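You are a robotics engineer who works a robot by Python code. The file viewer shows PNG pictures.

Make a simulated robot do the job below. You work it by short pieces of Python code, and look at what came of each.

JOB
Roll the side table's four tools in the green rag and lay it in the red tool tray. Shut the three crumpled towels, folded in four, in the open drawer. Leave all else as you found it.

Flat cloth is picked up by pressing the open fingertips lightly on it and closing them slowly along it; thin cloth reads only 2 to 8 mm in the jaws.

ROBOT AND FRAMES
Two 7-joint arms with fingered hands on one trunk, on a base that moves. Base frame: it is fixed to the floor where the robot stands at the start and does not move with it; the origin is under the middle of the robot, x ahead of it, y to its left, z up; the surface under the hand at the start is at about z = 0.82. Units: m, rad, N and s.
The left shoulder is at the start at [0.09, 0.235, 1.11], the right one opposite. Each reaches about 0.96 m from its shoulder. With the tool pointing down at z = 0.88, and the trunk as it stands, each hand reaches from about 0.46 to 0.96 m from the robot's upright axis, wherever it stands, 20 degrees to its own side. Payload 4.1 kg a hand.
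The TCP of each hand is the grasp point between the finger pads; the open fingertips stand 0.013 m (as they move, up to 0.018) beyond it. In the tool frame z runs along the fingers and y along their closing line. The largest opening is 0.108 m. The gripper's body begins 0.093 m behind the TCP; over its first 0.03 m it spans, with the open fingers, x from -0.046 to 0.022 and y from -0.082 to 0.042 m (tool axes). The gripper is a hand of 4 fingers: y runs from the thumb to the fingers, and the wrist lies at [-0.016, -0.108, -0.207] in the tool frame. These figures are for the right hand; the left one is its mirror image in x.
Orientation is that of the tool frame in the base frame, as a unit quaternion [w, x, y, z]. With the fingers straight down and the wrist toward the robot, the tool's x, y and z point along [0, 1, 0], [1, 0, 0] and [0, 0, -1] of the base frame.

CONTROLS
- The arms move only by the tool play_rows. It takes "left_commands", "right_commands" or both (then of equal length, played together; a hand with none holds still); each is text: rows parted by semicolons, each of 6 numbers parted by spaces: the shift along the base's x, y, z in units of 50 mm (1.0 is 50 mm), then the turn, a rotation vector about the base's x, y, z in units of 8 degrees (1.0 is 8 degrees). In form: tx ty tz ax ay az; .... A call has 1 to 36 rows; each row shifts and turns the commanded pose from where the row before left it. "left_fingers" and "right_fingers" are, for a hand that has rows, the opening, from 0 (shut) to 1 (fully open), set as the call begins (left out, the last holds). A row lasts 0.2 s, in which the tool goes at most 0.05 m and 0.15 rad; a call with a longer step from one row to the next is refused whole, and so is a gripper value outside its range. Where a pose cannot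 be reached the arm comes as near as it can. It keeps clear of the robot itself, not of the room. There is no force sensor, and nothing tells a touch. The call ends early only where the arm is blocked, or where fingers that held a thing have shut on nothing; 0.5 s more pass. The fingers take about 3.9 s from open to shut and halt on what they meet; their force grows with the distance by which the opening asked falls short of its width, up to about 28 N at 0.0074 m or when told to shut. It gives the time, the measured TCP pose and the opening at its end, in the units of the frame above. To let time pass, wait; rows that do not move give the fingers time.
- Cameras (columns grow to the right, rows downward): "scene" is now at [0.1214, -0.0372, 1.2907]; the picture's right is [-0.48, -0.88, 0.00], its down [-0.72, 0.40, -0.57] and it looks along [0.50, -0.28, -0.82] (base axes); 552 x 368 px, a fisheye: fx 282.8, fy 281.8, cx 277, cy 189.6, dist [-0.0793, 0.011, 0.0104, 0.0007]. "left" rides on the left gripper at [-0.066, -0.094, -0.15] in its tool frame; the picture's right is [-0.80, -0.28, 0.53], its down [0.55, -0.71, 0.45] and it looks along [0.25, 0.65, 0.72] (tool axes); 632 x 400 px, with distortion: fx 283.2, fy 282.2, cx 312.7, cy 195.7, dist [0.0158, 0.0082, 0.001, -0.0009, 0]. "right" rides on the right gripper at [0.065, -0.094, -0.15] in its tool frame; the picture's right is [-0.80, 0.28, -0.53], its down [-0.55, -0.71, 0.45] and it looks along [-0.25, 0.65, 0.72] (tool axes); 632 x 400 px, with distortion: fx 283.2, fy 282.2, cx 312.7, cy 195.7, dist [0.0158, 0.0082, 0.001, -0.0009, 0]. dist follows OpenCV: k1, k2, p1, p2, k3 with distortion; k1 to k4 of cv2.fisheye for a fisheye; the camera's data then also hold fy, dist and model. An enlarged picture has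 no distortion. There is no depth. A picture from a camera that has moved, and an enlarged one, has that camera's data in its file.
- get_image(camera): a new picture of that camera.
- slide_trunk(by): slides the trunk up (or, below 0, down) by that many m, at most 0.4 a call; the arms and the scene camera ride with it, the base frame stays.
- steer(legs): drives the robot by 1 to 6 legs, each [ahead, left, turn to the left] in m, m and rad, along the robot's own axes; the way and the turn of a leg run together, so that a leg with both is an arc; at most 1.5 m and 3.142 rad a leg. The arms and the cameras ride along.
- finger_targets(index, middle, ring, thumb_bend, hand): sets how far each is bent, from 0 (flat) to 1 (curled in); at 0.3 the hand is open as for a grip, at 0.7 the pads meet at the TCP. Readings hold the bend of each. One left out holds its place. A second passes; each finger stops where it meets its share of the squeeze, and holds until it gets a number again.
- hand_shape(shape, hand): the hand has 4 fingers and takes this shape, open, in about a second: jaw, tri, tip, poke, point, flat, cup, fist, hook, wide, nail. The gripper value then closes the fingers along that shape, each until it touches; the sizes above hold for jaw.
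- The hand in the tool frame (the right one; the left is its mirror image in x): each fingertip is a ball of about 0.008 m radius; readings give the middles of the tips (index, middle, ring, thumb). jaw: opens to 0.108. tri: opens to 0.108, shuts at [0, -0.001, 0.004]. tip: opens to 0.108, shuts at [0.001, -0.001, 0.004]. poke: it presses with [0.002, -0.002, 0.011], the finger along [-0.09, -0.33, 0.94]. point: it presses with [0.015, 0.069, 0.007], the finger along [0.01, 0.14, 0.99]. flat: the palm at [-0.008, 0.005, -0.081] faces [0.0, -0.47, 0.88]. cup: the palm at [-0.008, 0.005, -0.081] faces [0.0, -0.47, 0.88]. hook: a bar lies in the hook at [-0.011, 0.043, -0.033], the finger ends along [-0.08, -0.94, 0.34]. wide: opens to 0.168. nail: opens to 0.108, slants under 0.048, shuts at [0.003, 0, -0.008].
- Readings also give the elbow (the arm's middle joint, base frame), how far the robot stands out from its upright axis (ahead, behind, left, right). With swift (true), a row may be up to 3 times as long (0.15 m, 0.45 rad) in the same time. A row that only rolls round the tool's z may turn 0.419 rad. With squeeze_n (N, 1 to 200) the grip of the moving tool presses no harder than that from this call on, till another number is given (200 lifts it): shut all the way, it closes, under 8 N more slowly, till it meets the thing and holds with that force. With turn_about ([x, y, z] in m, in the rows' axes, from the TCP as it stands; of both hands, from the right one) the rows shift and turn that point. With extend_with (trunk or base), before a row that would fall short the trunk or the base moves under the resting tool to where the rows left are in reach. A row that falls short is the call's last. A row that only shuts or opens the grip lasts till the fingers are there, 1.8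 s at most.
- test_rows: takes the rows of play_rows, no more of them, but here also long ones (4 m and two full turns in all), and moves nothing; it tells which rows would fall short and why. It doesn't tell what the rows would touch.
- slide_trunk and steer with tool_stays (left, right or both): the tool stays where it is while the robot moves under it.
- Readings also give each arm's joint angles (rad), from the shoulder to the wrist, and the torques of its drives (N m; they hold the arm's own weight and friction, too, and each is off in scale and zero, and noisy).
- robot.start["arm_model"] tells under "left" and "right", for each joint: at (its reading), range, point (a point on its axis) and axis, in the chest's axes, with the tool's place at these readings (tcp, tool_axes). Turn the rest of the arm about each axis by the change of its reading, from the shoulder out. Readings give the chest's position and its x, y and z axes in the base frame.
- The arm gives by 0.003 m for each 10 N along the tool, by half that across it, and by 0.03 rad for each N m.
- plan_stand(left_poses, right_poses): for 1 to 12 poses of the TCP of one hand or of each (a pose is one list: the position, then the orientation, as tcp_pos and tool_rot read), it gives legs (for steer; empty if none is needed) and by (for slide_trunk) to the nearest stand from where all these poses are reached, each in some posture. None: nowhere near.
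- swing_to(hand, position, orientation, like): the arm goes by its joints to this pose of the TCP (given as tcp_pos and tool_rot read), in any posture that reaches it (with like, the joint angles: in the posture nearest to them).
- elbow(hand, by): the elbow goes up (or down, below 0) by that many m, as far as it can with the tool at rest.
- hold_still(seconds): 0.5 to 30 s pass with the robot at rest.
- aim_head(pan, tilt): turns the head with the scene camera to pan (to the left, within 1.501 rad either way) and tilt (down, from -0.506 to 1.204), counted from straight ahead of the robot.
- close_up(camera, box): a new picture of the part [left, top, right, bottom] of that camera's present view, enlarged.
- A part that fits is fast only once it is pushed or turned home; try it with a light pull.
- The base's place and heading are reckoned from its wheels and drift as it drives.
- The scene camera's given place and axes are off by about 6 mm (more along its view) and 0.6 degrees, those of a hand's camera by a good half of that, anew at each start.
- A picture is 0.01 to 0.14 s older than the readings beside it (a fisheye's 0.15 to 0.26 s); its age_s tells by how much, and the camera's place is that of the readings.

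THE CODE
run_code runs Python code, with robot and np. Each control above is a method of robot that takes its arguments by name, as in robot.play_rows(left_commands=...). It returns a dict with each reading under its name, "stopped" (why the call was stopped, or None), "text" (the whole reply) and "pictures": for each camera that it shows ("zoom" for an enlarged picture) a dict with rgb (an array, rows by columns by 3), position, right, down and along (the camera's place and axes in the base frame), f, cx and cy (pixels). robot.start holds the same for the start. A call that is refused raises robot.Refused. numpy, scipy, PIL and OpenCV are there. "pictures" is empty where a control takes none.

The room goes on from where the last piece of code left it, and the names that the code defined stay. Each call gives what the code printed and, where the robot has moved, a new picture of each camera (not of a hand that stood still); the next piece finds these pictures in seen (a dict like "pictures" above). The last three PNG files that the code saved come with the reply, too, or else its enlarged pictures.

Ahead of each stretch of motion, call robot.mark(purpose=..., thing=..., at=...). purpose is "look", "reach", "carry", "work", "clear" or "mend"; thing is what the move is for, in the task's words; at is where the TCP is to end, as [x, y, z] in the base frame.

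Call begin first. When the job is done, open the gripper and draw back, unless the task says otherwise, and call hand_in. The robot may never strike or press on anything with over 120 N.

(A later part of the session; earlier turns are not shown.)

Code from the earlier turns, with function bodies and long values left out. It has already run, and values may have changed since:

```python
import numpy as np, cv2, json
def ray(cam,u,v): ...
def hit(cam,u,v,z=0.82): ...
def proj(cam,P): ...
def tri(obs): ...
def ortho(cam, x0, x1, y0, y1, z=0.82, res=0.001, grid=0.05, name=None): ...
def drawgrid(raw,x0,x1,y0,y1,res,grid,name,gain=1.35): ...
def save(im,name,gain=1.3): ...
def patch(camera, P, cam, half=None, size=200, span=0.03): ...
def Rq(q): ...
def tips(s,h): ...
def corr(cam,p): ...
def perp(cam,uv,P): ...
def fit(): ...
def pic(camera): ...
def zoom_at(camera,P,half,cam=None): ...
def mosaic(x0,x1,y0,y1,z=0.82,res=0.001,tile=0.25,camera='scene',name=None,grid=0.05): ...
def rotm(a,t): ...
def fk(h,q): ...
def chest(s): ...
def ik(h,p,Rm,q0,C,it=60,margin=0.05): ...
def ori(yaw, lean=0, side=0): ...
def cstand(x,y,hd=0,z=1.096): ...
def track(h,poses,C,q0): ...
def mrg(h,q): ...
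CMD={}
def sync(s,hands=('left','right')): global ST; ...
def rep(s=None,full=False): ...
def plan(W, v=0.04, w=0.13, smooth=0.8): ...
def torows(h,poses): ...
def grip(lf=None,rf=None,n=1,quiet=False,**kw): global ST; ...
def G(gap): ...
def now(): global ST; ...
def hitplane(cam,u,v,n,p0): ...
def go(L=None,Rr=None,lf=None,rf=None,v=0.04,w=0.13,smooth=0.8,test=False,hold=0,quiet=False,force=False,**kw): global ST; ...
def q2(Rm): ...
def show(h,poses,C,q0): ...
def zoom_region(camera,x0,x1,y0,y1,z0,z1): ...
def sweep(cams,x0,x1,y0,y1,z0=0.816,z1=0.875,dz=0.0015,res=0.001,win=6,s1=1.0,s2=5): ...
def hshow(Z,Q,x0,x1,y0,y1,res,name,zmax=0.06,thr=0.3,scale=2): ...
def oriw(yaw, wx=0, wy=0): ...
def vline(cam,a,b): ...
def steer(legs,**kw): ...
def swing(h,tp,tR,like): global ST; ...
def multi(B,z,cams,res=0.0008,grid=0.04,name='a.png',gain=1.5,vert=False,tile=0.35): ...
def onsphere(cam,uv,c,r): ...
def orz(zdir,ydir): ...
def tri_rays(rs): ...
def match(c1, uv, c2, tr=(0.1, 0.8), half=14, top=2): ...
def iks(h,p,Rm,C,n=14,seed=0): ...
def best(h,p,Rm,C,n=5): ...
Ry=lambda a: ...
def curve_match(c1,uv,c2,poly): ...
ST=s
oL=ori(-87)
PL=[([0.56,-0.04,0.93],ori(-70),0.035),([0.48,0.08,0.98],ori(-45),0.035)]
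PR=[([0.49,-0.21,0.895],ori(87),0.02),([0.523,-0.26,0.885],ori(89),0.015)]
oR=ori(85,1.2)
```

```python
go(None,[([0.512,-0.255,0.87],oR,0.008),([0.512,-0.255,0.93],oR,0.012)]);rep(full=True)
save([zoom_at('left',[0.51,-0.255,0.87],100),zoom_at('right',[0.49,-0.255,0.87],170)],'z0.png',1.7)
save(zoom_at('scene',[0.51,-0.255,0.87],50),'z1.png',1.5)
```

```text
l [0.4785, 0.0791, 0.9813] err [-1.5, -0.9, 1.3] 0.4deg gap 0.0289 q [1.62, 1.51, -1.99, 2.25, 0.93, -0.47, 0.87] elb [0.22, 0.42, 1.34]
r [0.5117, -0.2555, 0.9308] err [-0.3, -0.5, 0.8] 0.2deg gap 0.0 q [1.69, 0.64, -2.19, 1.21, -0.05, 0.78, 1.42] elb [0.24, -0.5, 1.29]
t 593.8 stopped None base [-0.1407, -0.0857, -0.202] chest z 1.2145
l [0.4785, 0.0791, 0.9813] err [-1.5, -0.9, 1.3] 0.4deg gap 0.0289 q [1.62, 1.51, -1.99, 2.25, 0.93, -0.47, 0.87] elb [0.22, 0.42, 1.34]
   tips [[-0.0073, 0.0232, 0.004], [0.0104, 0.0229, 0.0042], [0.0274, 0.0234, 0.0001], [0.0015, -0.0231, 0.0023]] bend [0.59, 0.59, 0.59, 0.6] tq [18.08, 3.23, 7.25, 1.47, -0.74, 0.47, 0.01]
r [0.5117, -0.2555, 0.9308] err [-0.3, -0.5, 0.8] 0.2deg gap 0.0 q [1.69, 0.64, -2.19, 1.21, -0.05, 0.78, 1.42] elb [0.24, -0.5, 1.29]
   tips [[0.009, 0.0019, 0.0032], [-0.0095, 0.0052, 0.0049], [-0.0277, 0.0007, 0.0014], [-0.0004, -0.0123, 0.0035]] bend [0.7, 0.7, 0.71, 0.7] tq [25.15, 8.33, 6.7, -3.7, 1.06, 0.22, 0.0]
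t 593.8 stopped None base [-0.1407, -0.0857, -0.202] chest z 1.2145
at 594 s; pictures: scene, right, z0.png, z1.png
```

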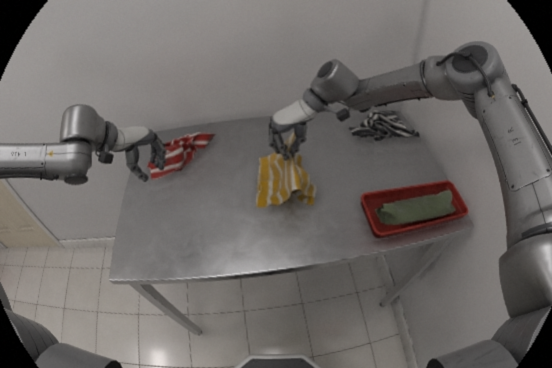

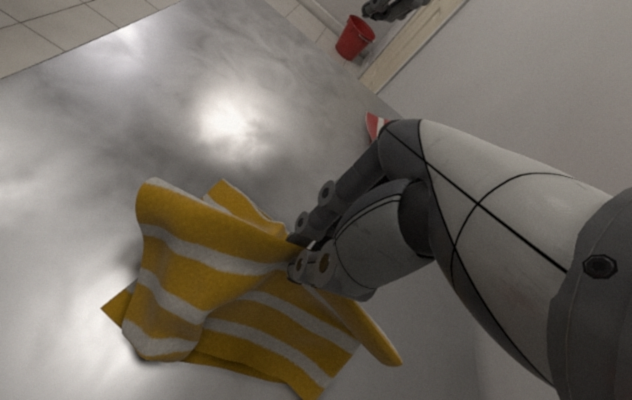

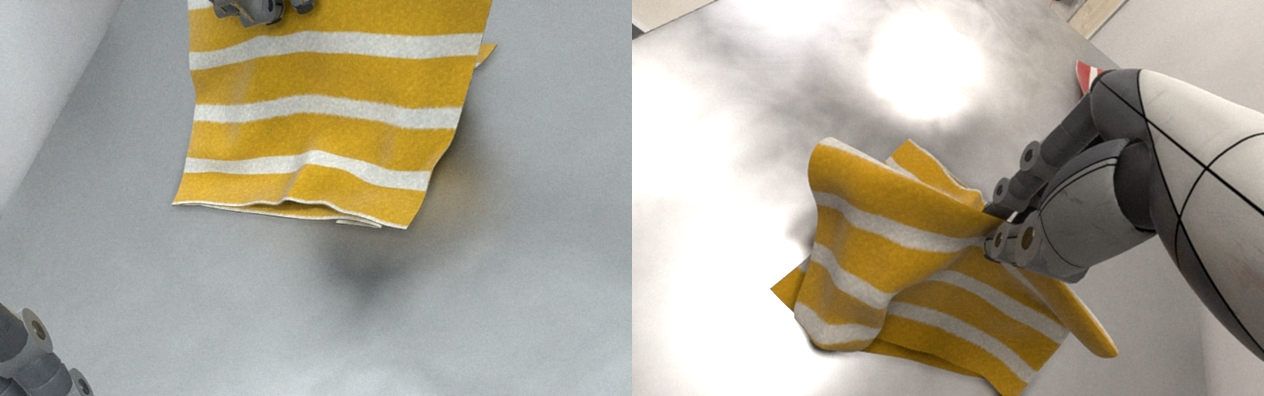

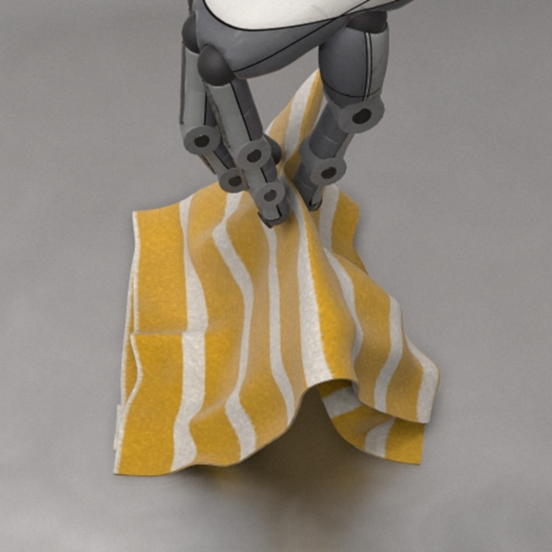

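```python
go(None,[([0.505,-0.25,1.01],oR,0.014)]);
zl=zoom_at('left',[0.51,-0.25,0.93],120);zr=zoom_at('right',[0.49,-0.255,0.94],170);zs=zoom_at('scene',[0.51,-0.25,0.94],50)
save([zl,zr],'z0.png',1.7)
save(zs,'z1.png',1.5)
```

```text
l [0.4786, 0.0791, 0.9813] err [-1.4, -0.9, 1.3] 0.4deg gap 0.0289 q [1.62, 1.51, -1.99, 2.25, 0.93, -0.47, 0.87] elb [0.22, 0.42, 1.34]
r [0.5048, -0.251, 1.0113] err [-0.2, -1.0, 1.3] 0.2deg gap 0.0 q [1.82, 0.7, -2.19, 1.29, -0.07, 0.83, 1.51] elb [0.23, -0.5, 1.35]
t 595.9 stopped None base [-0.1407, -0.0857, -0.202] chest z 1.2145
at 596 s; pictures: scene, right, z0.png, z1.png
```

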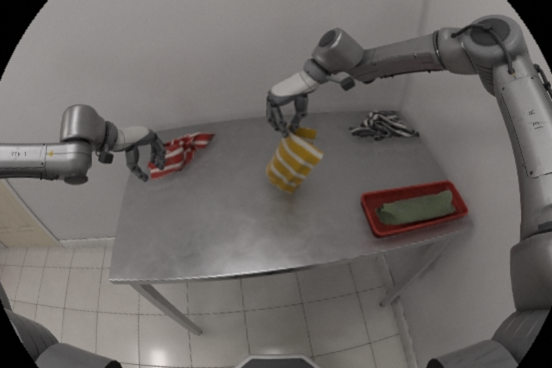

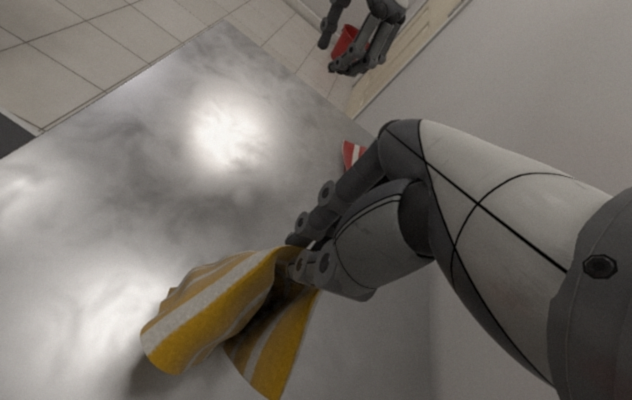

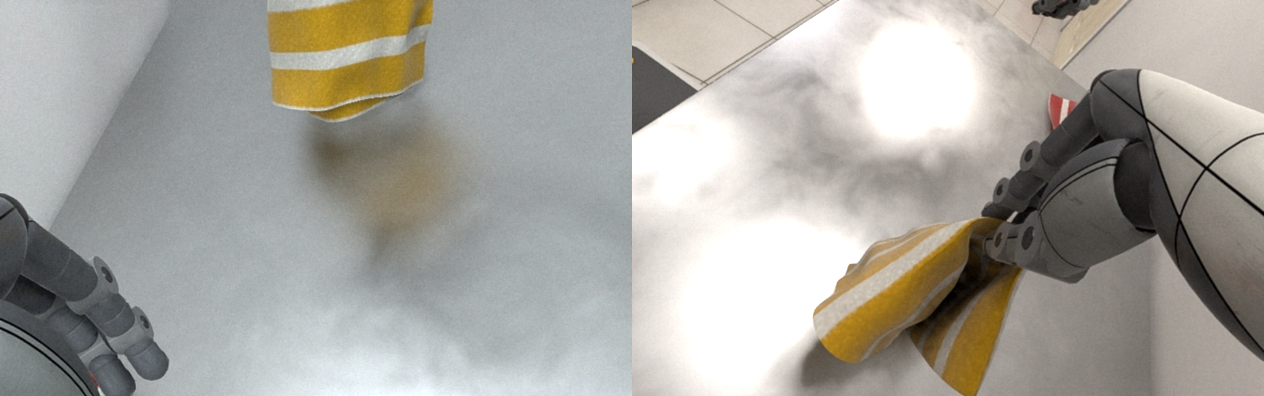

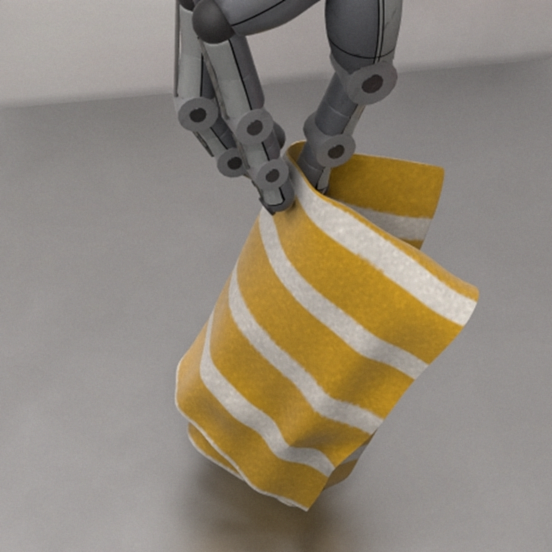

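```python
C=chest(ST)
PR=[([0.50,-0.27,1.02],ori(100,-20)),([0.50,-0.28,1.03],ori(125,-40)),([0.50,-0.28,1.03],ori(150,-55)),([0.50,-0.28,1.03],ori(170,-65))]
show('right',PR,C,ST['right_joint angles']);print()
for l in (-55,-70,-85):
    s=iks('right',[0.50,-0.28,1.03],ori(170,l),C,n=8)
    print(l,[(np.round(q,2).tolist(),round(mrg('right',q),2)) for q,P in s[:2]])
PR=[([0.50,-0.27,1.02],ori(70,-15)),([0.50,-0.28,1.03],ori(90,-35)),([0.50,-0.28,1.03],ori(130,-55)),([0.50,-0.28,1.03],ori(170,-68))]
show('right',PR,C,ST['right_joint angles']);print()
go(None,PR,test=True)
```

```text
r [ 0.5  -0.27  1.02] err 0.000 [ 1.94  0.56 -2.28  1.16 -0.34  1.02  1.55] elb [ 0.24 -0.44  1.38]
r [ 0.5  -0.28  1.03] err 0.000 [ 2.03  0.5  -2.24  1.23 -0.74  1.04  1.46] elb [ 0.24 -0.4   1.4 ]
r [ 0.5  -0.28  1.03] err 0.000 [ 2.08  0.54 -2.19  1.48 -1.16  0.88  1.42] elb [ 0.23 -0.41  1.43]
r [ 0.5  -0.28  1.03] err 0.000 [ 2.1   0.62 -2.18  1.68 -1.53  0.7   1.43] elb [ 0.21 -0.43  1.44]

-55 [([1.63, 0.77, -1.54, 1.98, 1.34, -1.29, -1.58], np.float64(0.54)), ([1.86, 0.76, -1.82, 1.98, 1.43, -1.04, -1.53], np.float64(0.53))]
-70 [([1.67, 0.79, -1.74, 2.11, 0.95, -1.21, -1.3], np.float64(0.4)), ([1.87, 0.75, -1.98, 2.11, 0.97, -1.02, -1.17], np.float64(0.4))]
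-85 [([1.68, 0.75, -1.93, 2.16, 0.55, -1.26, -1.02], np.float64(0.35)), ([1.81, 0.71, -2.08, 2.16, 0.55, -1.17, -0.9], np.float64(0.35))]
r [ 0.5  -0.27  1.02] err 0.000 [ 1.99  0.62 -2.36  1.31 -0.22  0.75  1.94] elb [ 0.23 -0.45  1.4 ]
r [ 0.5  -0.28  1.03] err 0.000 [ 2.03  0.46 -2.37  1.13 -0.49  1.04  1.87] elb [ 0.24 -0.39  1.4 ]
r [ 0.5  -0.28  1.03] err 0.000 [ 2.09  0.44 -2.24  1.34 -1.04  0.98  1.67] elb [ 0.24 -0.37  1.42]
r [ 0.5  -0.28  1.03] err 0.000 [ 2.12  0.59 -2.2   1.71 -1.63  0.68  1.55] elb [ 0.21 -0.42  1.45]

21 rows: every row is in reach
at 598 s; pictures: scene
```

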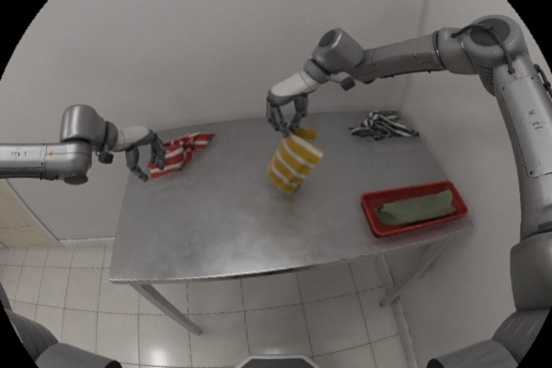

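```python
robot.mark(purpose='carry',thing='yellow towel',at=[0.48,-0.28,1.02])
PR=[([0.50,-0.27,1.02],ori(100,-20)),([0.495,-0.28,1.025],ori(125,-40)),([0.49,-0.28,1.025],ori(150,-55)),([0.48,-0.28,1.02],ori(168,-66))]
go(None,PR,w=0.11);rep(full=True)
zl=zoom_at('left',[0.52,-0.28,0.96],120);zr=zoom_at('right',[0.54,-0.28,0.97],170);zs=zoom_at('scene',[0.52,-0.28,0.96],50)
save([zl,zr],'z0.png',1.7)
save(zs,'z1.png',1.5)
```

```text
l [0.4785, 0.0794, 0.9813] err [-1.5, -0.6, 1.3] 0.4deg gap 0.0289 q [1.62, 1.5, -1.99, 2.25, 0.93, -0.47, 0.87] elb [0.22, 0.42, 1.34]
r [0.4796, -0.2803, 1.0214] err [-0.4, -0.3, 1.4] 0.5deg gap 0.0 q [2.14, 0.59, -2.21, 1.76, -1.62, 0.7, 1.6] elb [0.21, -0.42, 1.45]
t 602.4 stopped None base [-0.1407, -0.0857, -0.202] chest z 1.2154
l [0.4785, 0.0794, 0.9813] err [-1.5, -0.6, 1.3] 0.4deg gap 0.0289 q [1.62, 1.5, -1.99, 2.25, 0.93, -0.47, 0.87] elb [0.22, 0.42, 1.34]
   tips [[-0.0073, 0.0232, 0.004], [0.0104, 0.0229, 0.0042], [0.0274, 0.0234, 0.0001], [0.0015, -0.0231, 0.0023]] bend [0.59, 0.59, 0.59, 0.6] tq [18.15, 3.21, 7.2, 1.54, -0.8, 0.41, 0.05]
r [0.4796, -0.2803, 1.0214] err [-0.4, -0.3, 1.4] 0.5deg gap 0.0 q [2.14, 0.59, -2.21, 1.76, -1.62, 0.7, 1.6] elb [0.21, -0.42, 1.45]
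   tips [[0.009, 0.0019, 0.0032], [-0.0095, 0.0052, 0.0049], [-0.0277, 0.0007, 0.0014], [-0.0004, -0.0123, 0.0035]] bend [0.7, 0.7, 0.71, 0.7] tq [20.16, 7.51, 4.88, -4.08, 0.16, 0.15, -0.05]
t 602.4 stopped None base [-0.1407, -0.0857, -0.202] chest z 1.2154
at 603 s; pictures: scene, right, z0.png, z1.png
```

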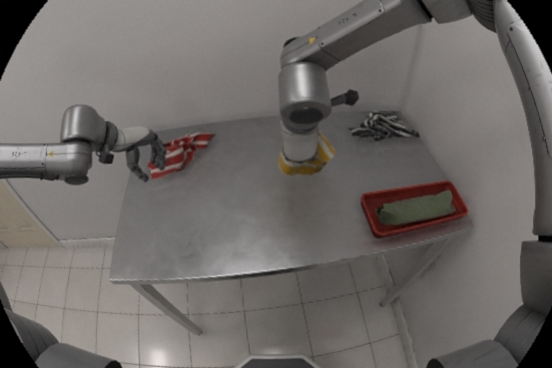

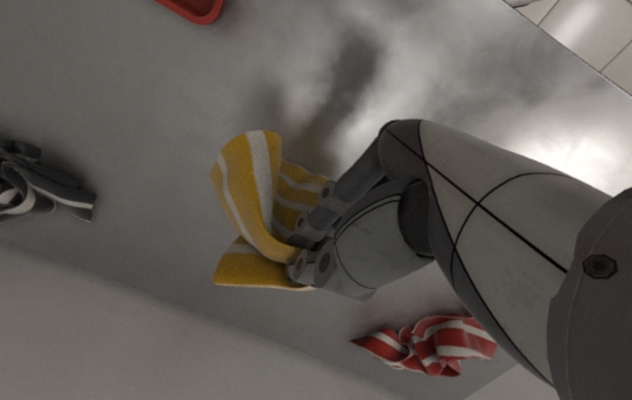

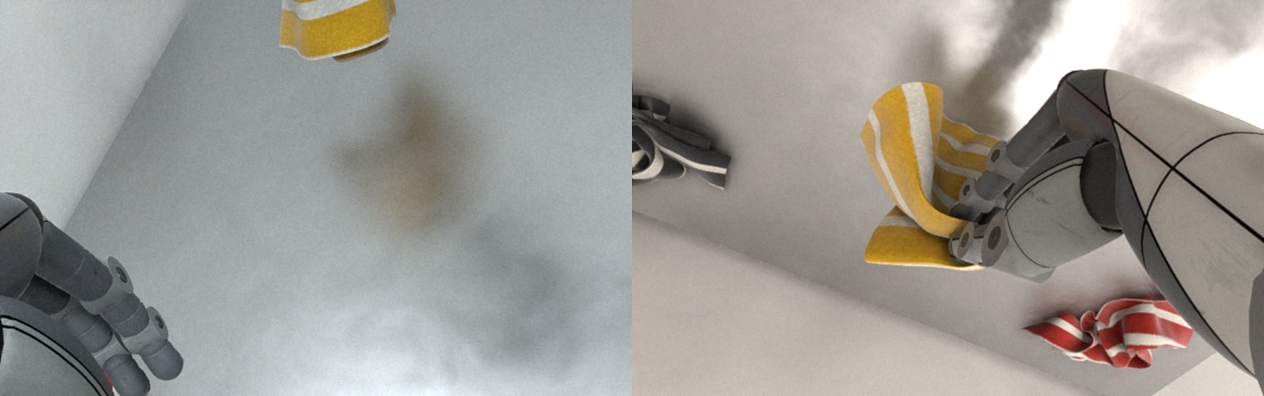

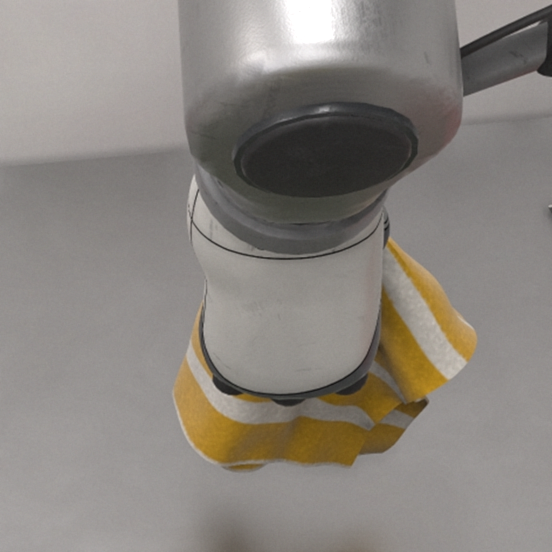

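```python
robot.mark(purpose='reach',thing='yellow towel',at=[0.56,-0.10,1.03])
PL=[([0.57,-0.09,1.04],ori(-75,28))]
C=chest(ST);show('left',PL,C,ST['left_joint angles'])
go(PL)
zl=zoom_at('left',[0.51,-0.28,0.96],110);zr=zoom_at('right',[0.52,-0.28,0.97],130);zs=zoom_at('scene',[0.52,-0.28,0.96],50)
save([zl,zr],'z0.png',1.7)
```

```text
l [ 0.57 -0.09  1.04] err 0.000 [ 1.8   1.08 -2.24  1.78  1.08  0.42  0.61] elb [0.32 0.29 1.36]
l [0.5684, -0.0911, 1.0419] err [-1.6, -1.1, 1.9] 0.2deg gap 0.0289 q [1.77, 1.12, -2.19, 1.81, 1.04, 0.37, 0.62] elb [0.31, 0.3, 1.35]
r [0.4793, -0.2804, 1.0214] err [-0.7, -0.4, 1.4] 0.5deg gap 0.0 q [2.14, 0.59, -2.2, 1.76, -1.61, 0.7, 1.6] elb [0.21, -0.42, 1.45]
t 604.6 stopped None base [-0.1407, -0.0857, -0.202] chest z 1.2154
at 605 s; pictures: scene, left, z0.png
```

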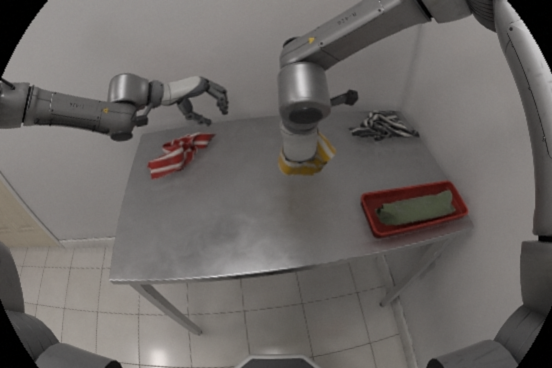

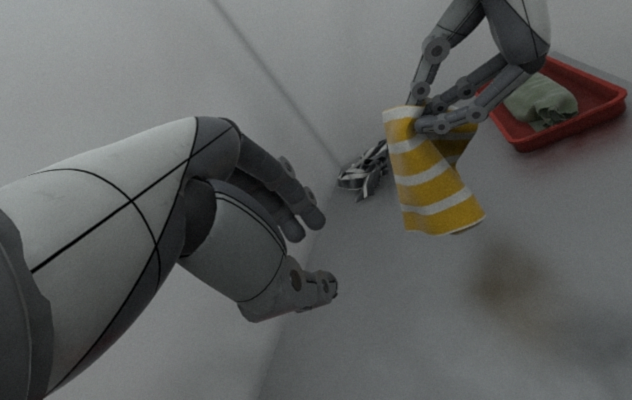

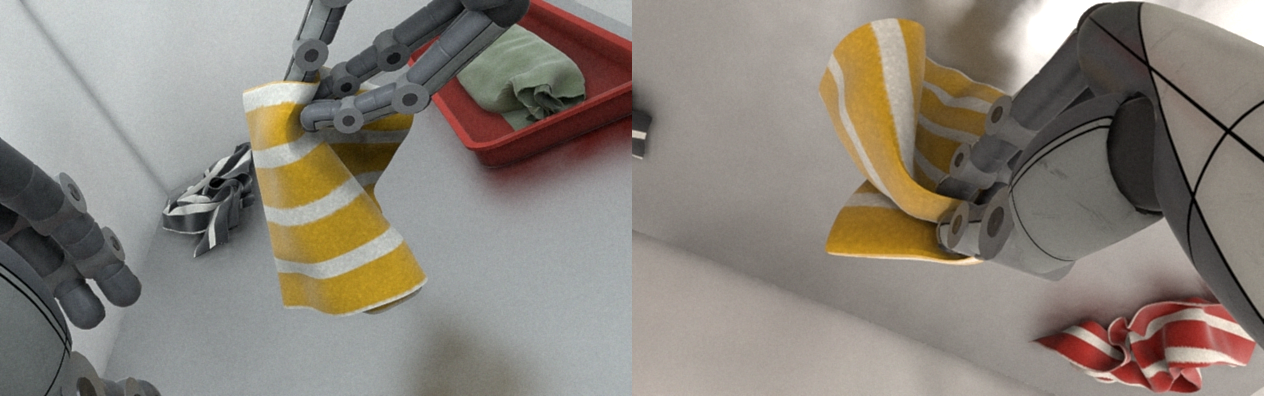

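```python
robot.mark(purpose='mend',thing='yellow towel',at=[0.43,-0.27,0.86])
oR=ori(172,-60)
PR=[([0.555,-0.29,1.0],oR,0.016),([0.555,-0.29,0.965],oR,0.01),([0.515,-0.285,0.925],oR,0.01),([0.47,-0.28,0.885],oR,0.01)]
go(None,PR)
zl=zoom_at('left',[0.52,-0.28,0.86],110);zr=zoom_at('right',[0.52,-0.28,0.86],150);zs=zoom_at('scene',[0.52,-0.28,0.86],50)
save([zl,zr],'z0.png',1.7)
```

```text
l [0.5686, -0.0911, 1.0413] err [-1.4, -1.1, 1.3] 0.3deg gap 0.0289 q [1.77, 1.12, -2.18, 1.82, 1.05, 0.37, 0.62] elb [0.31, 0.3, 1.35]
r [0.4699, -0.2811, 0.8865] err [-0.1, -1.1, 1.5] 0.6deg gap 0.0 q [1.87, 0.51, -2.19, 1.66, -1.77, 0.65, 1.61] elb [0.25, -0.43, 1.35]
t 609.8 stopped None base [-0.1407, -0.0857, -0.202] chest z 1.2152
at 610 s; pictures: scene, right, z0.png
```

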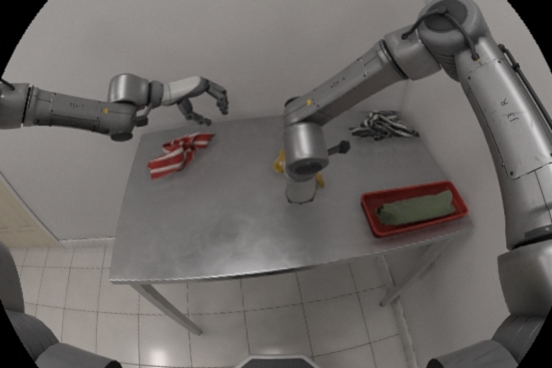

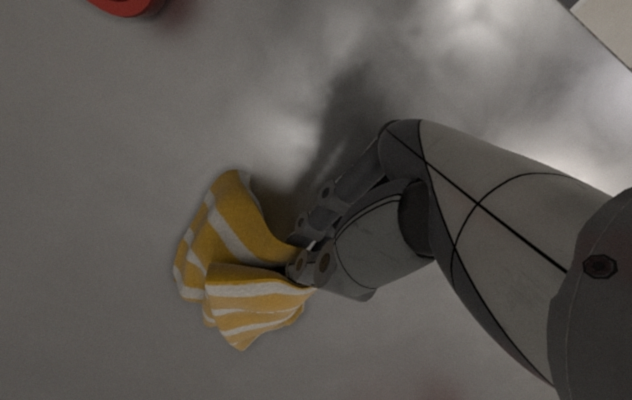

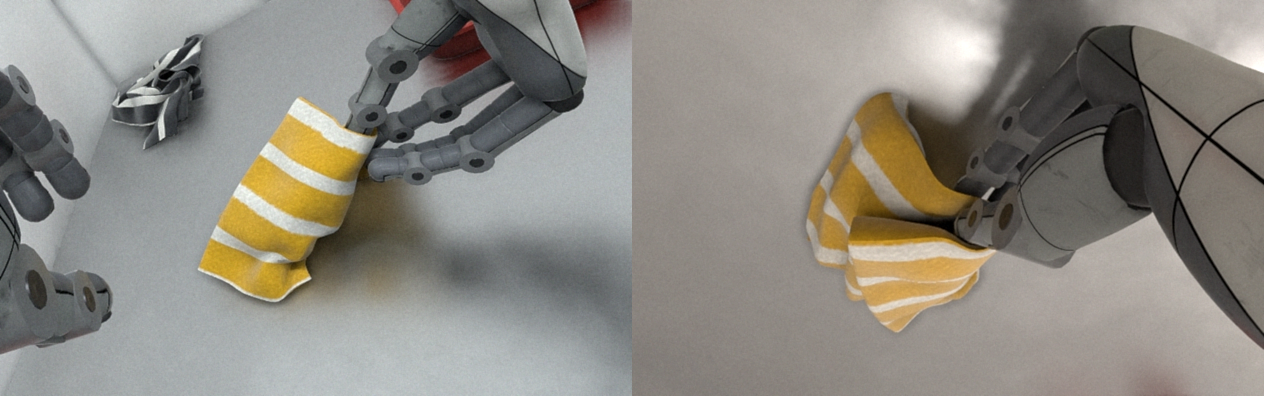

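```python
print('top corner',tri([(zl,300,97),(zr,218,243)]),tri([(zl,300,97),(zr,226,218)]))
print('bottom corner',tri([(zl,198,269),(zr,266,331)]))
print('by pinch',tri([(zl,374,138),(zr,360,251)]))
print('stripe3 edge',curve_match(zl,(266,147),zr,[(218,243),(221,280),(234,305),(266,331)]))
print(hit(zr,253,93,0.83),hit(zr,178,222,0.825),hit(zr,185,265,0.825),hit(zr,218,300,0.825),hit(zr,345,285,0.83))
C=chest(ST)
for o in (ori(-75,10),ori(-60,20),ori(-75,25)):
    show('left',[([0.535,-0.31,0.98],o),([0.535,-0.31,0.905],o),([0.52,-0.17,0.87],o)],C,ST['left_joint angles'])
```

```text
top corner (array([ 0.49991726, -0.33176262,  0.91401705]), [0.0008, 0.0008]) (array([ 0.49675359, -0.33476744,  0.90862251]), [0.0055, 0.0055])
bottom corner (array([ 0.62940363, -0.26951505,  0.84051543]), [0.0018, 0.0018])
by pinch (array([ 0.47444155, -0.27080355,  0.90366855]), [0.0066, 0.0066])
stripe3 edge (array([ 0.54 , -0.322,  0.892]), [0.0, 0.0], array([221., 279.]))
[ 0.46394108 -0.35155531  0.83      ] [ 0.57691183 -0.36071834  0.825     ] [ 0.6109518  -0.34385766  0.825     ] [ 0.63201977 -0.31034885  0.825     ] [ 0.56914372 -0.23340581  0.83      ]
l [ 0.54 -0.31  0.98] err 0.000 [ 1.92  0.49 -2.23  1.56  1.41  0.08  0.69] elb [0.35 0.06 1.36]
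l [ 0.54 -0.31  0.9 ] err 0.000 [ 1.61  0.52 -1.94  1.49  1.24 -0.13  0.57] elb [0.38 0.1  1.26]
l [ 0.52 -0.17  0.87] err 0.000 [ 1.42  0.84 -1.87  1.74  1.01 -0.14  0.53] elb [0.36 0.24 1.23]
l [ 0.54 -0.31  0.98] err 0.000 [ 1.13  0.57 -1.17  1.7   0.67 -0.73  0.72] elb [0.36 0.17 1.11]
l [ 0.54 -0.31  0.9 ] err 0.000 [ 1.02  0.51 -1.2   1.6   0.56 -0.63  0.7 ] elb [0.34 0.16 1.06]
l [ 0.52 -0.17  0.87] err 0.000 [ 0.84  0.81 -1.19  1.83  0.54 -0.52  0.66] elb [0.3  0.29 1.06]
l [ 0.54 -0.31  0.98] err 0.000 [ 1.3   0.67 -1.42  1.64  1.02 -0.3   0.44] elb [0.37 0.19 1.17]
l [ 0.54 -0.31  0.9 ] err 0.000 [ 1.18  0.6  -1.43  1.54  0.94 -0.24  0.4 ] elb [0.36 0.18 1.12]
l [ 0.52 -0.17  0.87] err 0.000 [ 1.08  0.9  -1.5   1.75  0.94 -0.09  0.32] elb [0.33 0.29 1.13]
at 610 s; pictures: none, as the robot has not moved
```

```python
PR=[([0.445,-0.277,0.862],oR,0.008),([0.432,-0.275,0.849],oR,0.006)]
go(None,PR,quiet=True)
grip(None,G(0.02),quiet=True)
PR=[([0.40,-0.271,0.856],oR,0.01),([0.385,-0.28,0.90],ori(168,-55),0.02)]
go(None,PR)
zl=zoom_at('left',[0.52,-0.28,0.84],100);zr=zoom_at('right',[0.50,-0.28,0.84],130);zs=zoom_at('scene',[0.52,-0.28,0.86],50)
save([zl,zr],'z0.png',1.7)
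multi((0.39,0.66,-0.42,-0.14),0.835,['left','right'],res=0.0006,grid=0.02,name='a.png',gain=1.6)
```

```text
l [0.5686, -0.0908, 1.0414] err [-1.4, -0.8, 1.4] 0.5deg gap 0.0289 q [1.77, 1.12, -2.18, 1.81, 1.05, 0.37, 0.62] elb [0.31, 0.3, 1.35]
r [0.3844, -0.2803, 0.902] err [-0.6, -0.3, 2.0] 0.2deg gap 0.0186 q [1.95, 0.55, -2.18, 1.91, -1.8, 0.71, 1.84] elb [0.24, -0.43, 1.38]
t 615.8 stopped None base [-0.1407, -0.0857, -0.202] chest z 1.2152
at 616 s; pictures: scene, right, z0.png, a.png
```

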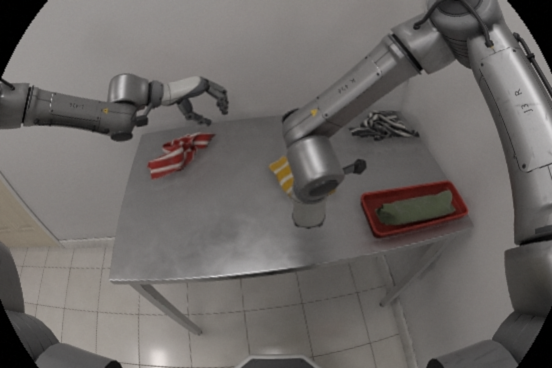

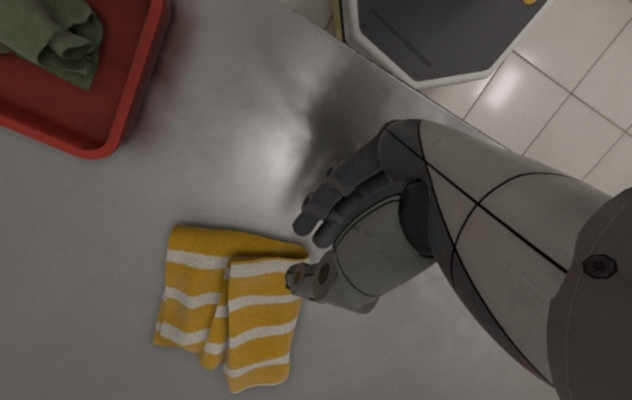

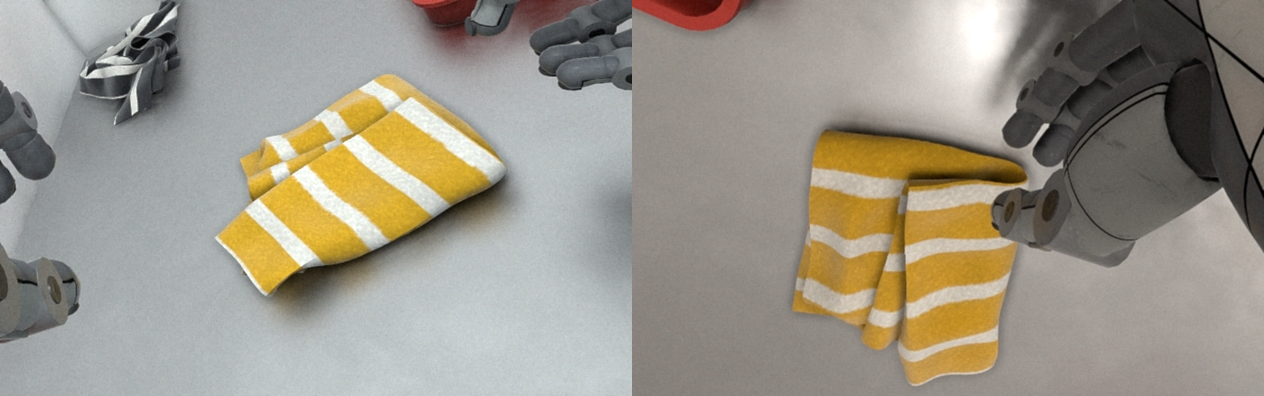

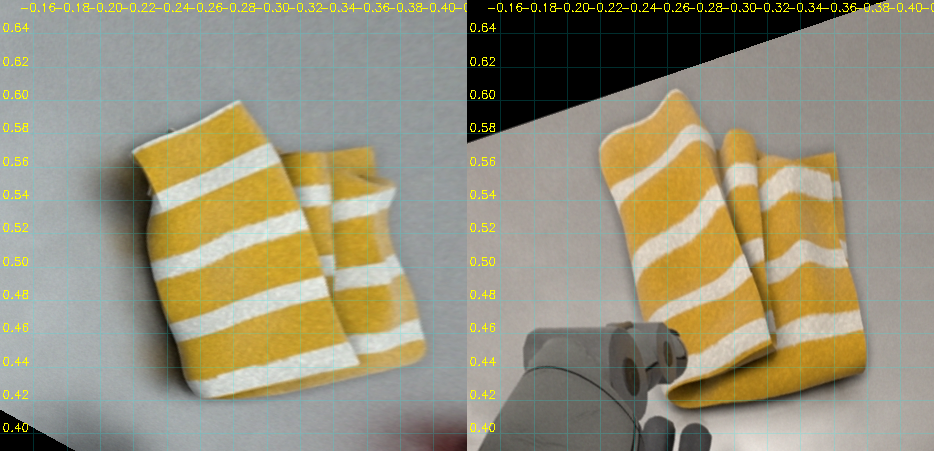

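```python
for a,b in [((411,97),(275,181)),((347,141),(274,243)),((292,175),(274,293)),((244,208),(268,343)),((216,237),(285,385)),((505,170),(392,178)),((386,75),(192,130)),((241,159),(162,311))]:
    p,e=tri([(zl,*a),(zr,*b)]);print(np.round(p,3),e)
B=(0.40,0.62,-0.40,-0.20)
cams=[zoom_region(c,*B,0.82,0.88) for c in ('left','right')]
Z,Q=sweep(cams,*B,z0=0.816,z1=0.89)
hshow(Z,Q,*B,0.001,'b.png',zmax=0.06,scale=3)
```

```text
[ 0.441 -0.326  0.854] [0.0025, 0.0025]
[ 0.487 -0.313  0.848] [0.004, 0.004]
[ 0.528 -0.3    0.845] [0.0057, 0.0057]
[ 0.568 -0.289  0.843] [0.0038, 0.0038]
[ 0.591 -0.267  0.848] [0.0018, 0.0018]
[ 0.423 -0.261  0.834] [0.0006, 0.0006]
[ 0.443 -0.381  0.838] [0.0067, 0.0067]
[ 0.57  -0.359  0.835] [0.001, 0.001]
at 616 s; pictures: b.png
```

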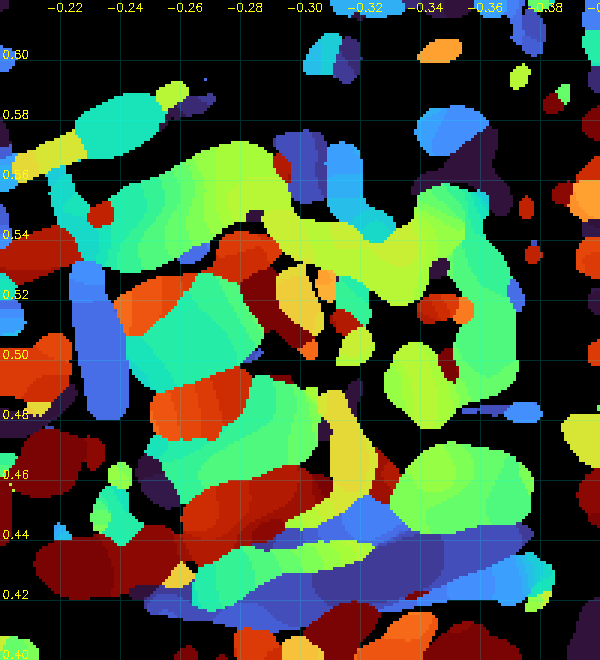

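```python
C=chest(ST)
oL=ori(-69,-12)
PR=[([0.40,-0.36,0.96],ori(135,-35)),([0.42,-0.43,0.97],ori(90,-8)),([0.42,-0.46,0.96],ori(45,0)),([0.42,-0.46,0.95],ori(20,0))]
PL=[([0.56,-0.10,1.03],ori(-75,24)),([0.53,-0.17,0.98],ori(-72,10)),([0.485,-0.26,0.92],ori(-70,-5)),([0.469,-0.3007,0.885],oL)]
show('right',PR,C,ST['right_joint angles']);show('left',PL,C,ST['left_joint angles'])
robot.mark(purpose='mend',thing='yellow towel',at=[0.469,-0.3007,0.847])
go(PL,PR,lf=G(0.035),rf=G(0.04),w=0.14)
zl=zoom_at('left',[0.48,-0.31,0.85],120);zr=zoom_at('right',[0.48,-0.31,0.86],110);zs=zoom_at('scene',[0.50,-0.30,0.86],40)
save([zl,zr],'z0.png',1.7);save(zs,'z1.png',1.5)
```

```text
r [ 0.4  -0.36  0.96] err 0.000 [ 1.84  0.84 -2.07  1.63 -1.11  0.97  1.46] elb [ 0.2  -0.54  1.37]
r [ 0.42 -0.43  0.97] err 0.000 [ 1.56  1.07 -1.87  1.38 -0.67  1.03  1.58] elb [ 0.14 -0.62  1.3 ]
r [ 0.42 -0.46  0.96] err 0.000 [ 1.53  1.27 -1.94  1.62 -0.73  0.49  2.21] elb [ 0.07 -0.67  1.31]
r [ 0.42 -0.46  0.95] err 0.000 [ 1.89  1.16 -2.45  1.74 -0.9   0.09  2.91] elb [ 0.1  -0.62  1.38]
l [ 0.56 -0.1   1.03] err 0.000 [ 1.79  1.08 -2.21  1.81  1.01  0.32  0.68] elb [0.32 0.29 1.36]
l [ 0.53 -0.17  0.98] err 0.000 [ 1.76  0.9  -2.07  1.84  1.11 -0.07  0.7 ] elb [0.35 0.22 1.34]
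l [ 0.48 -0.26  0.92] err 0.000 [ 1.8   0.56 -2.06  1.71  1.35 -0.33  0.72] elb [0.37 0.09 1.33]
l [ 0.47 -0.3   0.88] err 0.000 [ 1.8   0.37 -2.05  1.55  1.59 -0.44  0.58] elb [0.36 0.03 1.31]
l [0.4673, -0.3018, 0.8866] err [-1.7, -1.1, 1.6] 0.2deg gap 0.0338 q [1.83, 0.37, -2.08, 1.58, 1.57, -0.4, 0.63] elb [0.35, 0.02, 1.32]
r [0.4193, -0.4605, 0.9513] err [-0.7, -0.5, 1.3] 0.2deg gap 0.0372 q [1.94, 1.14, -2.55, 1.8, -0.62, 0.02, 2.64] elb [0.1, -0.62, 1.39]
t 621.4 stopped None base [-0.1407, -0.0857, -0.202] chest z 1.2155
at 621 s; pictures: scene, right, left, z0.png, z1.png
```

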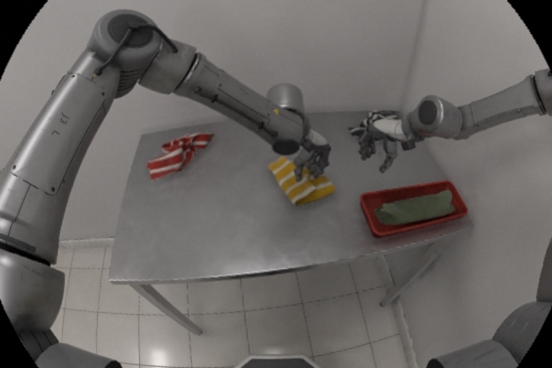

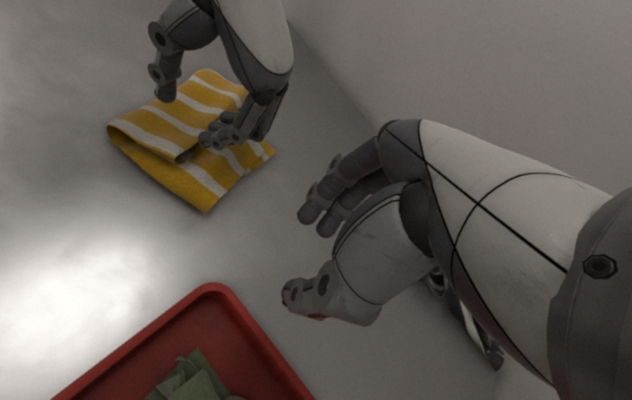

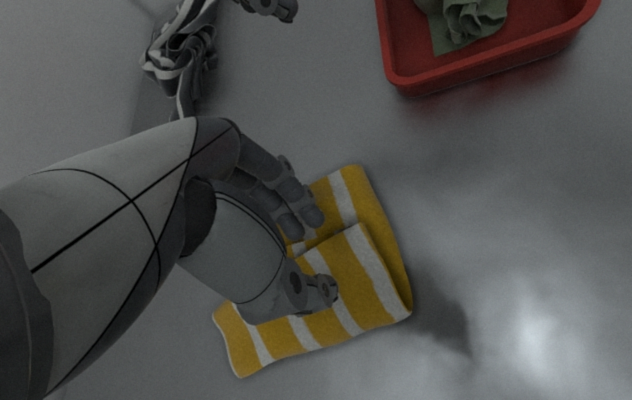

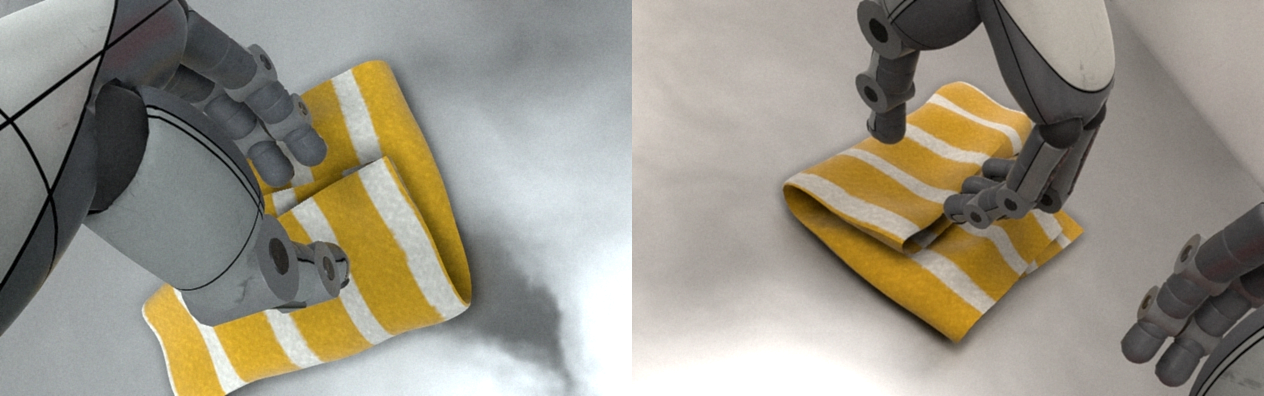

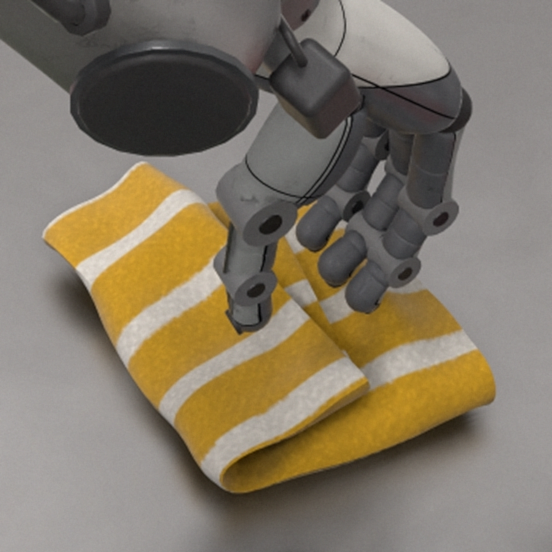

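```python
print(tri([(zl,385,157),(zr,273,245),(zs,368,384)]),tri([(zl,295,205),(zs,303,310)]),tri([(zl,343,170),(zs,345,352)]))
print(tips(ST,'left'))
sync(ST,['left'])
d=np.array([np.cos(np.radians(-69)),np.sin(np.radians(-69)),0])
p=np.array([0.467,-0.306,0.8465])
go([(p+[0,0,0.02],oL,0.01),(p,oL,0.006)],quiet=True);rep(full=True)
zl=zoom_at('left',[0.47,-0.31,0.85],100);zr=zoom_at('right',[0.47,-0.31,0.85],70);zs=zoom_at('scene',[0.48,-0.31,0.85],28)
save([zl,zr],'z0.png',1.7);save(zs,'z1.png',1.5)
```

```text
(array([ 0.44277064, -0.32331237,  0.8552275 ]), [0.0008, 0.0008, 0.0001]) (array([ 0.49223869, -0.31064886,  0.84911548]), [0.0009, 0.0009]) (array([ 0.46483315, -0.32164173,  0.85039344]), [0.0006, 0.0006])
[[ 0.46822268 -0.32633098  0.8774704 ]
 [ 0.48506534 -0.32080756  0.87755094]
 [ 0.50107476 -0.31561141  0.88100617]
 [ 0.46023105 -0.2780428   0.88869649]]
l [0.4676, -0.3059, 0.8466] err [0.6, 0.1, 0.1] 0.4deg gap 0.0338 q [1.76, 0.32, -2.12, 1.52, 1.49, -0.36, 0.68] elb [0.36, 0.01, 1.29]
   tips [[-0.008, 0.0246, 0.0041], [0.0097, 0.0255, 0.0038], [0.0265, 0.0257, 0.0002], [0.002, -0.0246, 0.0031]] bend [0.58, 0.57, 0.57, 0.58] tq [26.97, 7.63, 5.17, -1.24, -0.55, 0.42, 0.06]
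r [0.4196, -0.4605, 0.9511] err [-0.4, -0.5, 1.1] 0.2deg gap 0.0372 q [1.94, 1.14, -2.54, 1.8, -0.62, 0.02, 2.64] elb [0.1, -0.62, 1.39]
   tips [[0.0088, 0.0286, 0.0039], [-0.0086, 0.0278, 0.0049], [-0.0266, 0.0282, -0.0006], [-0.0023, -0.028, 0.0031]] bend [0.55, 0.55, 0.55, 0.56] tq [19.25, 2.63, 6.13, -3.27, 0.53, -0.71, 0.09]
t 623.5 stopped None base [-0.1407, -0.0857, -0.202] chest z 1.2159
at 623 s; pictures: scene, left, z0.png, z1.png
```

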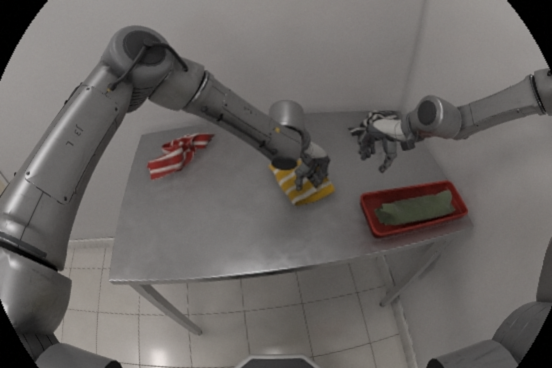

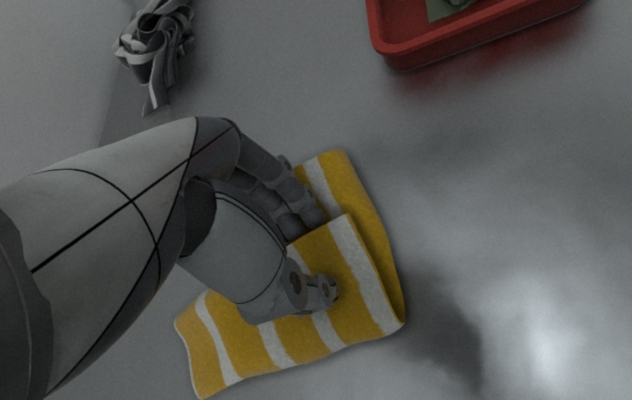

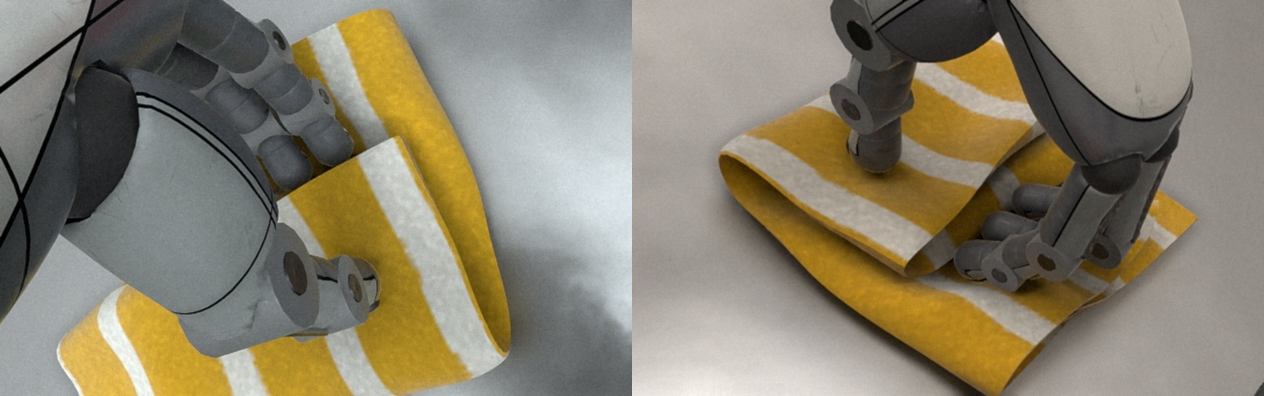

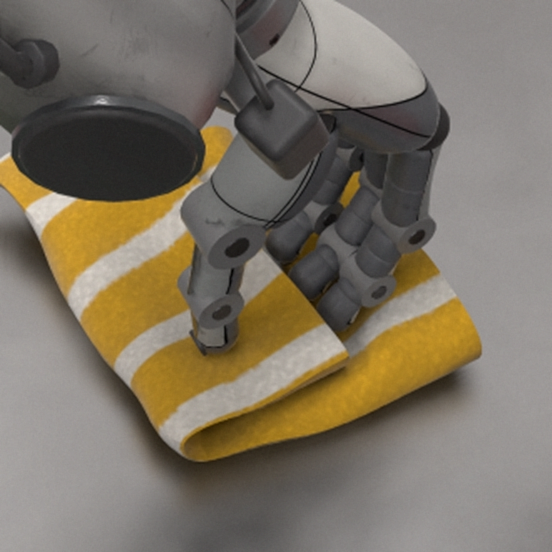

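```python
go([(p+0.004*d-[0,0,0.002],oL,0.001)],lf=0,squeeze_n=12,hold=4,quiet=True);rep(full=True)
p1=CMD['left'][0].copy()
go([(p1-0.012*d+[0,0,0.025],ori(-69,-8),0.008),(p1-0.045*d+[0,0,0.058],ori(-71,2),0.01)])
zl=zoom_at('left',[0.47,-0.27,0.87],130);zr=zoom_at('right',[0.47,-0.29,0.86],80);zs=zoom_at('scene',[0.48,-0.28,0.86],35)
save([zl,zr],'z0.png',1.7);save(zs,'z1.png',1.5)
```

```text
l [0.469, -0.3098, 0.8442] err [0.6, -0.1, -0.3] 0.3deg gap 0.0 q [1.76, 0.31, -2.11, 1.5, 1.52, -0.37, 0.66] elb [0.36, 0.01, 1.29]
   tips [[-0.0099, 0.0031, 0.004], [0.0087, 0.0051, 0.0047], [0.0276, 0.0014, 0.0014], [-0.0013, -0.0089, 0.0047]] bend [0.69, 0.7, 0.71, 0.7] tq [26.95, 7.97, 5.2, -1.47, -0.49, 0.41, 0.0]
r [0.4196, -0.4605, 0.9511] err [-0.4, -0.5, 1.1] 0.2deg gap 0.0372 q [1.94, 1.14, -2.54, 1.8, -0.62, 0.02, 2.64] elb [0.1, -0.62, 1.39]
   tips [[0.0088, 0.0286, 0.0039], [-0.0086, 0.0278, 0.0049], [-0.0266, 0.0282, -0.0006], [-0.0023, -0.028, 0.0031]] bend [0.55, 0.55, 0.55, 0.56] tq [19.55, 2.9, 6.1, -2.48, 0.54, -0.71, 0.13]
t 628.2 stopped None base [-0.1407, -0.0857, -0.202] chest z 1.2159
l [0.453, -0.2676, 0.9028] err [0.7, 0.1, 0.3] 0.2deg gap 0.0 q [1.61, 0.65, -1.93, 1.83, 0.78, -0.4, 1.06] elb [0.38, 0.15, 1.27]
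r [0.4196, -0.4607, 0.9509] err [-0.4, -0.7, 0.9] 0.2deg gap 0.0372 q [1.94, 1.14, -2.54, 1.8, -0.62, 0.02, 2.64] elb [0.1, -0.62, 1.39]
t 630.9 stopped None base [-0.1407, -0.0857, -0.202] chest z 1.2154
at 631 s; pictures: scene, left, z0.png, z1.png
```

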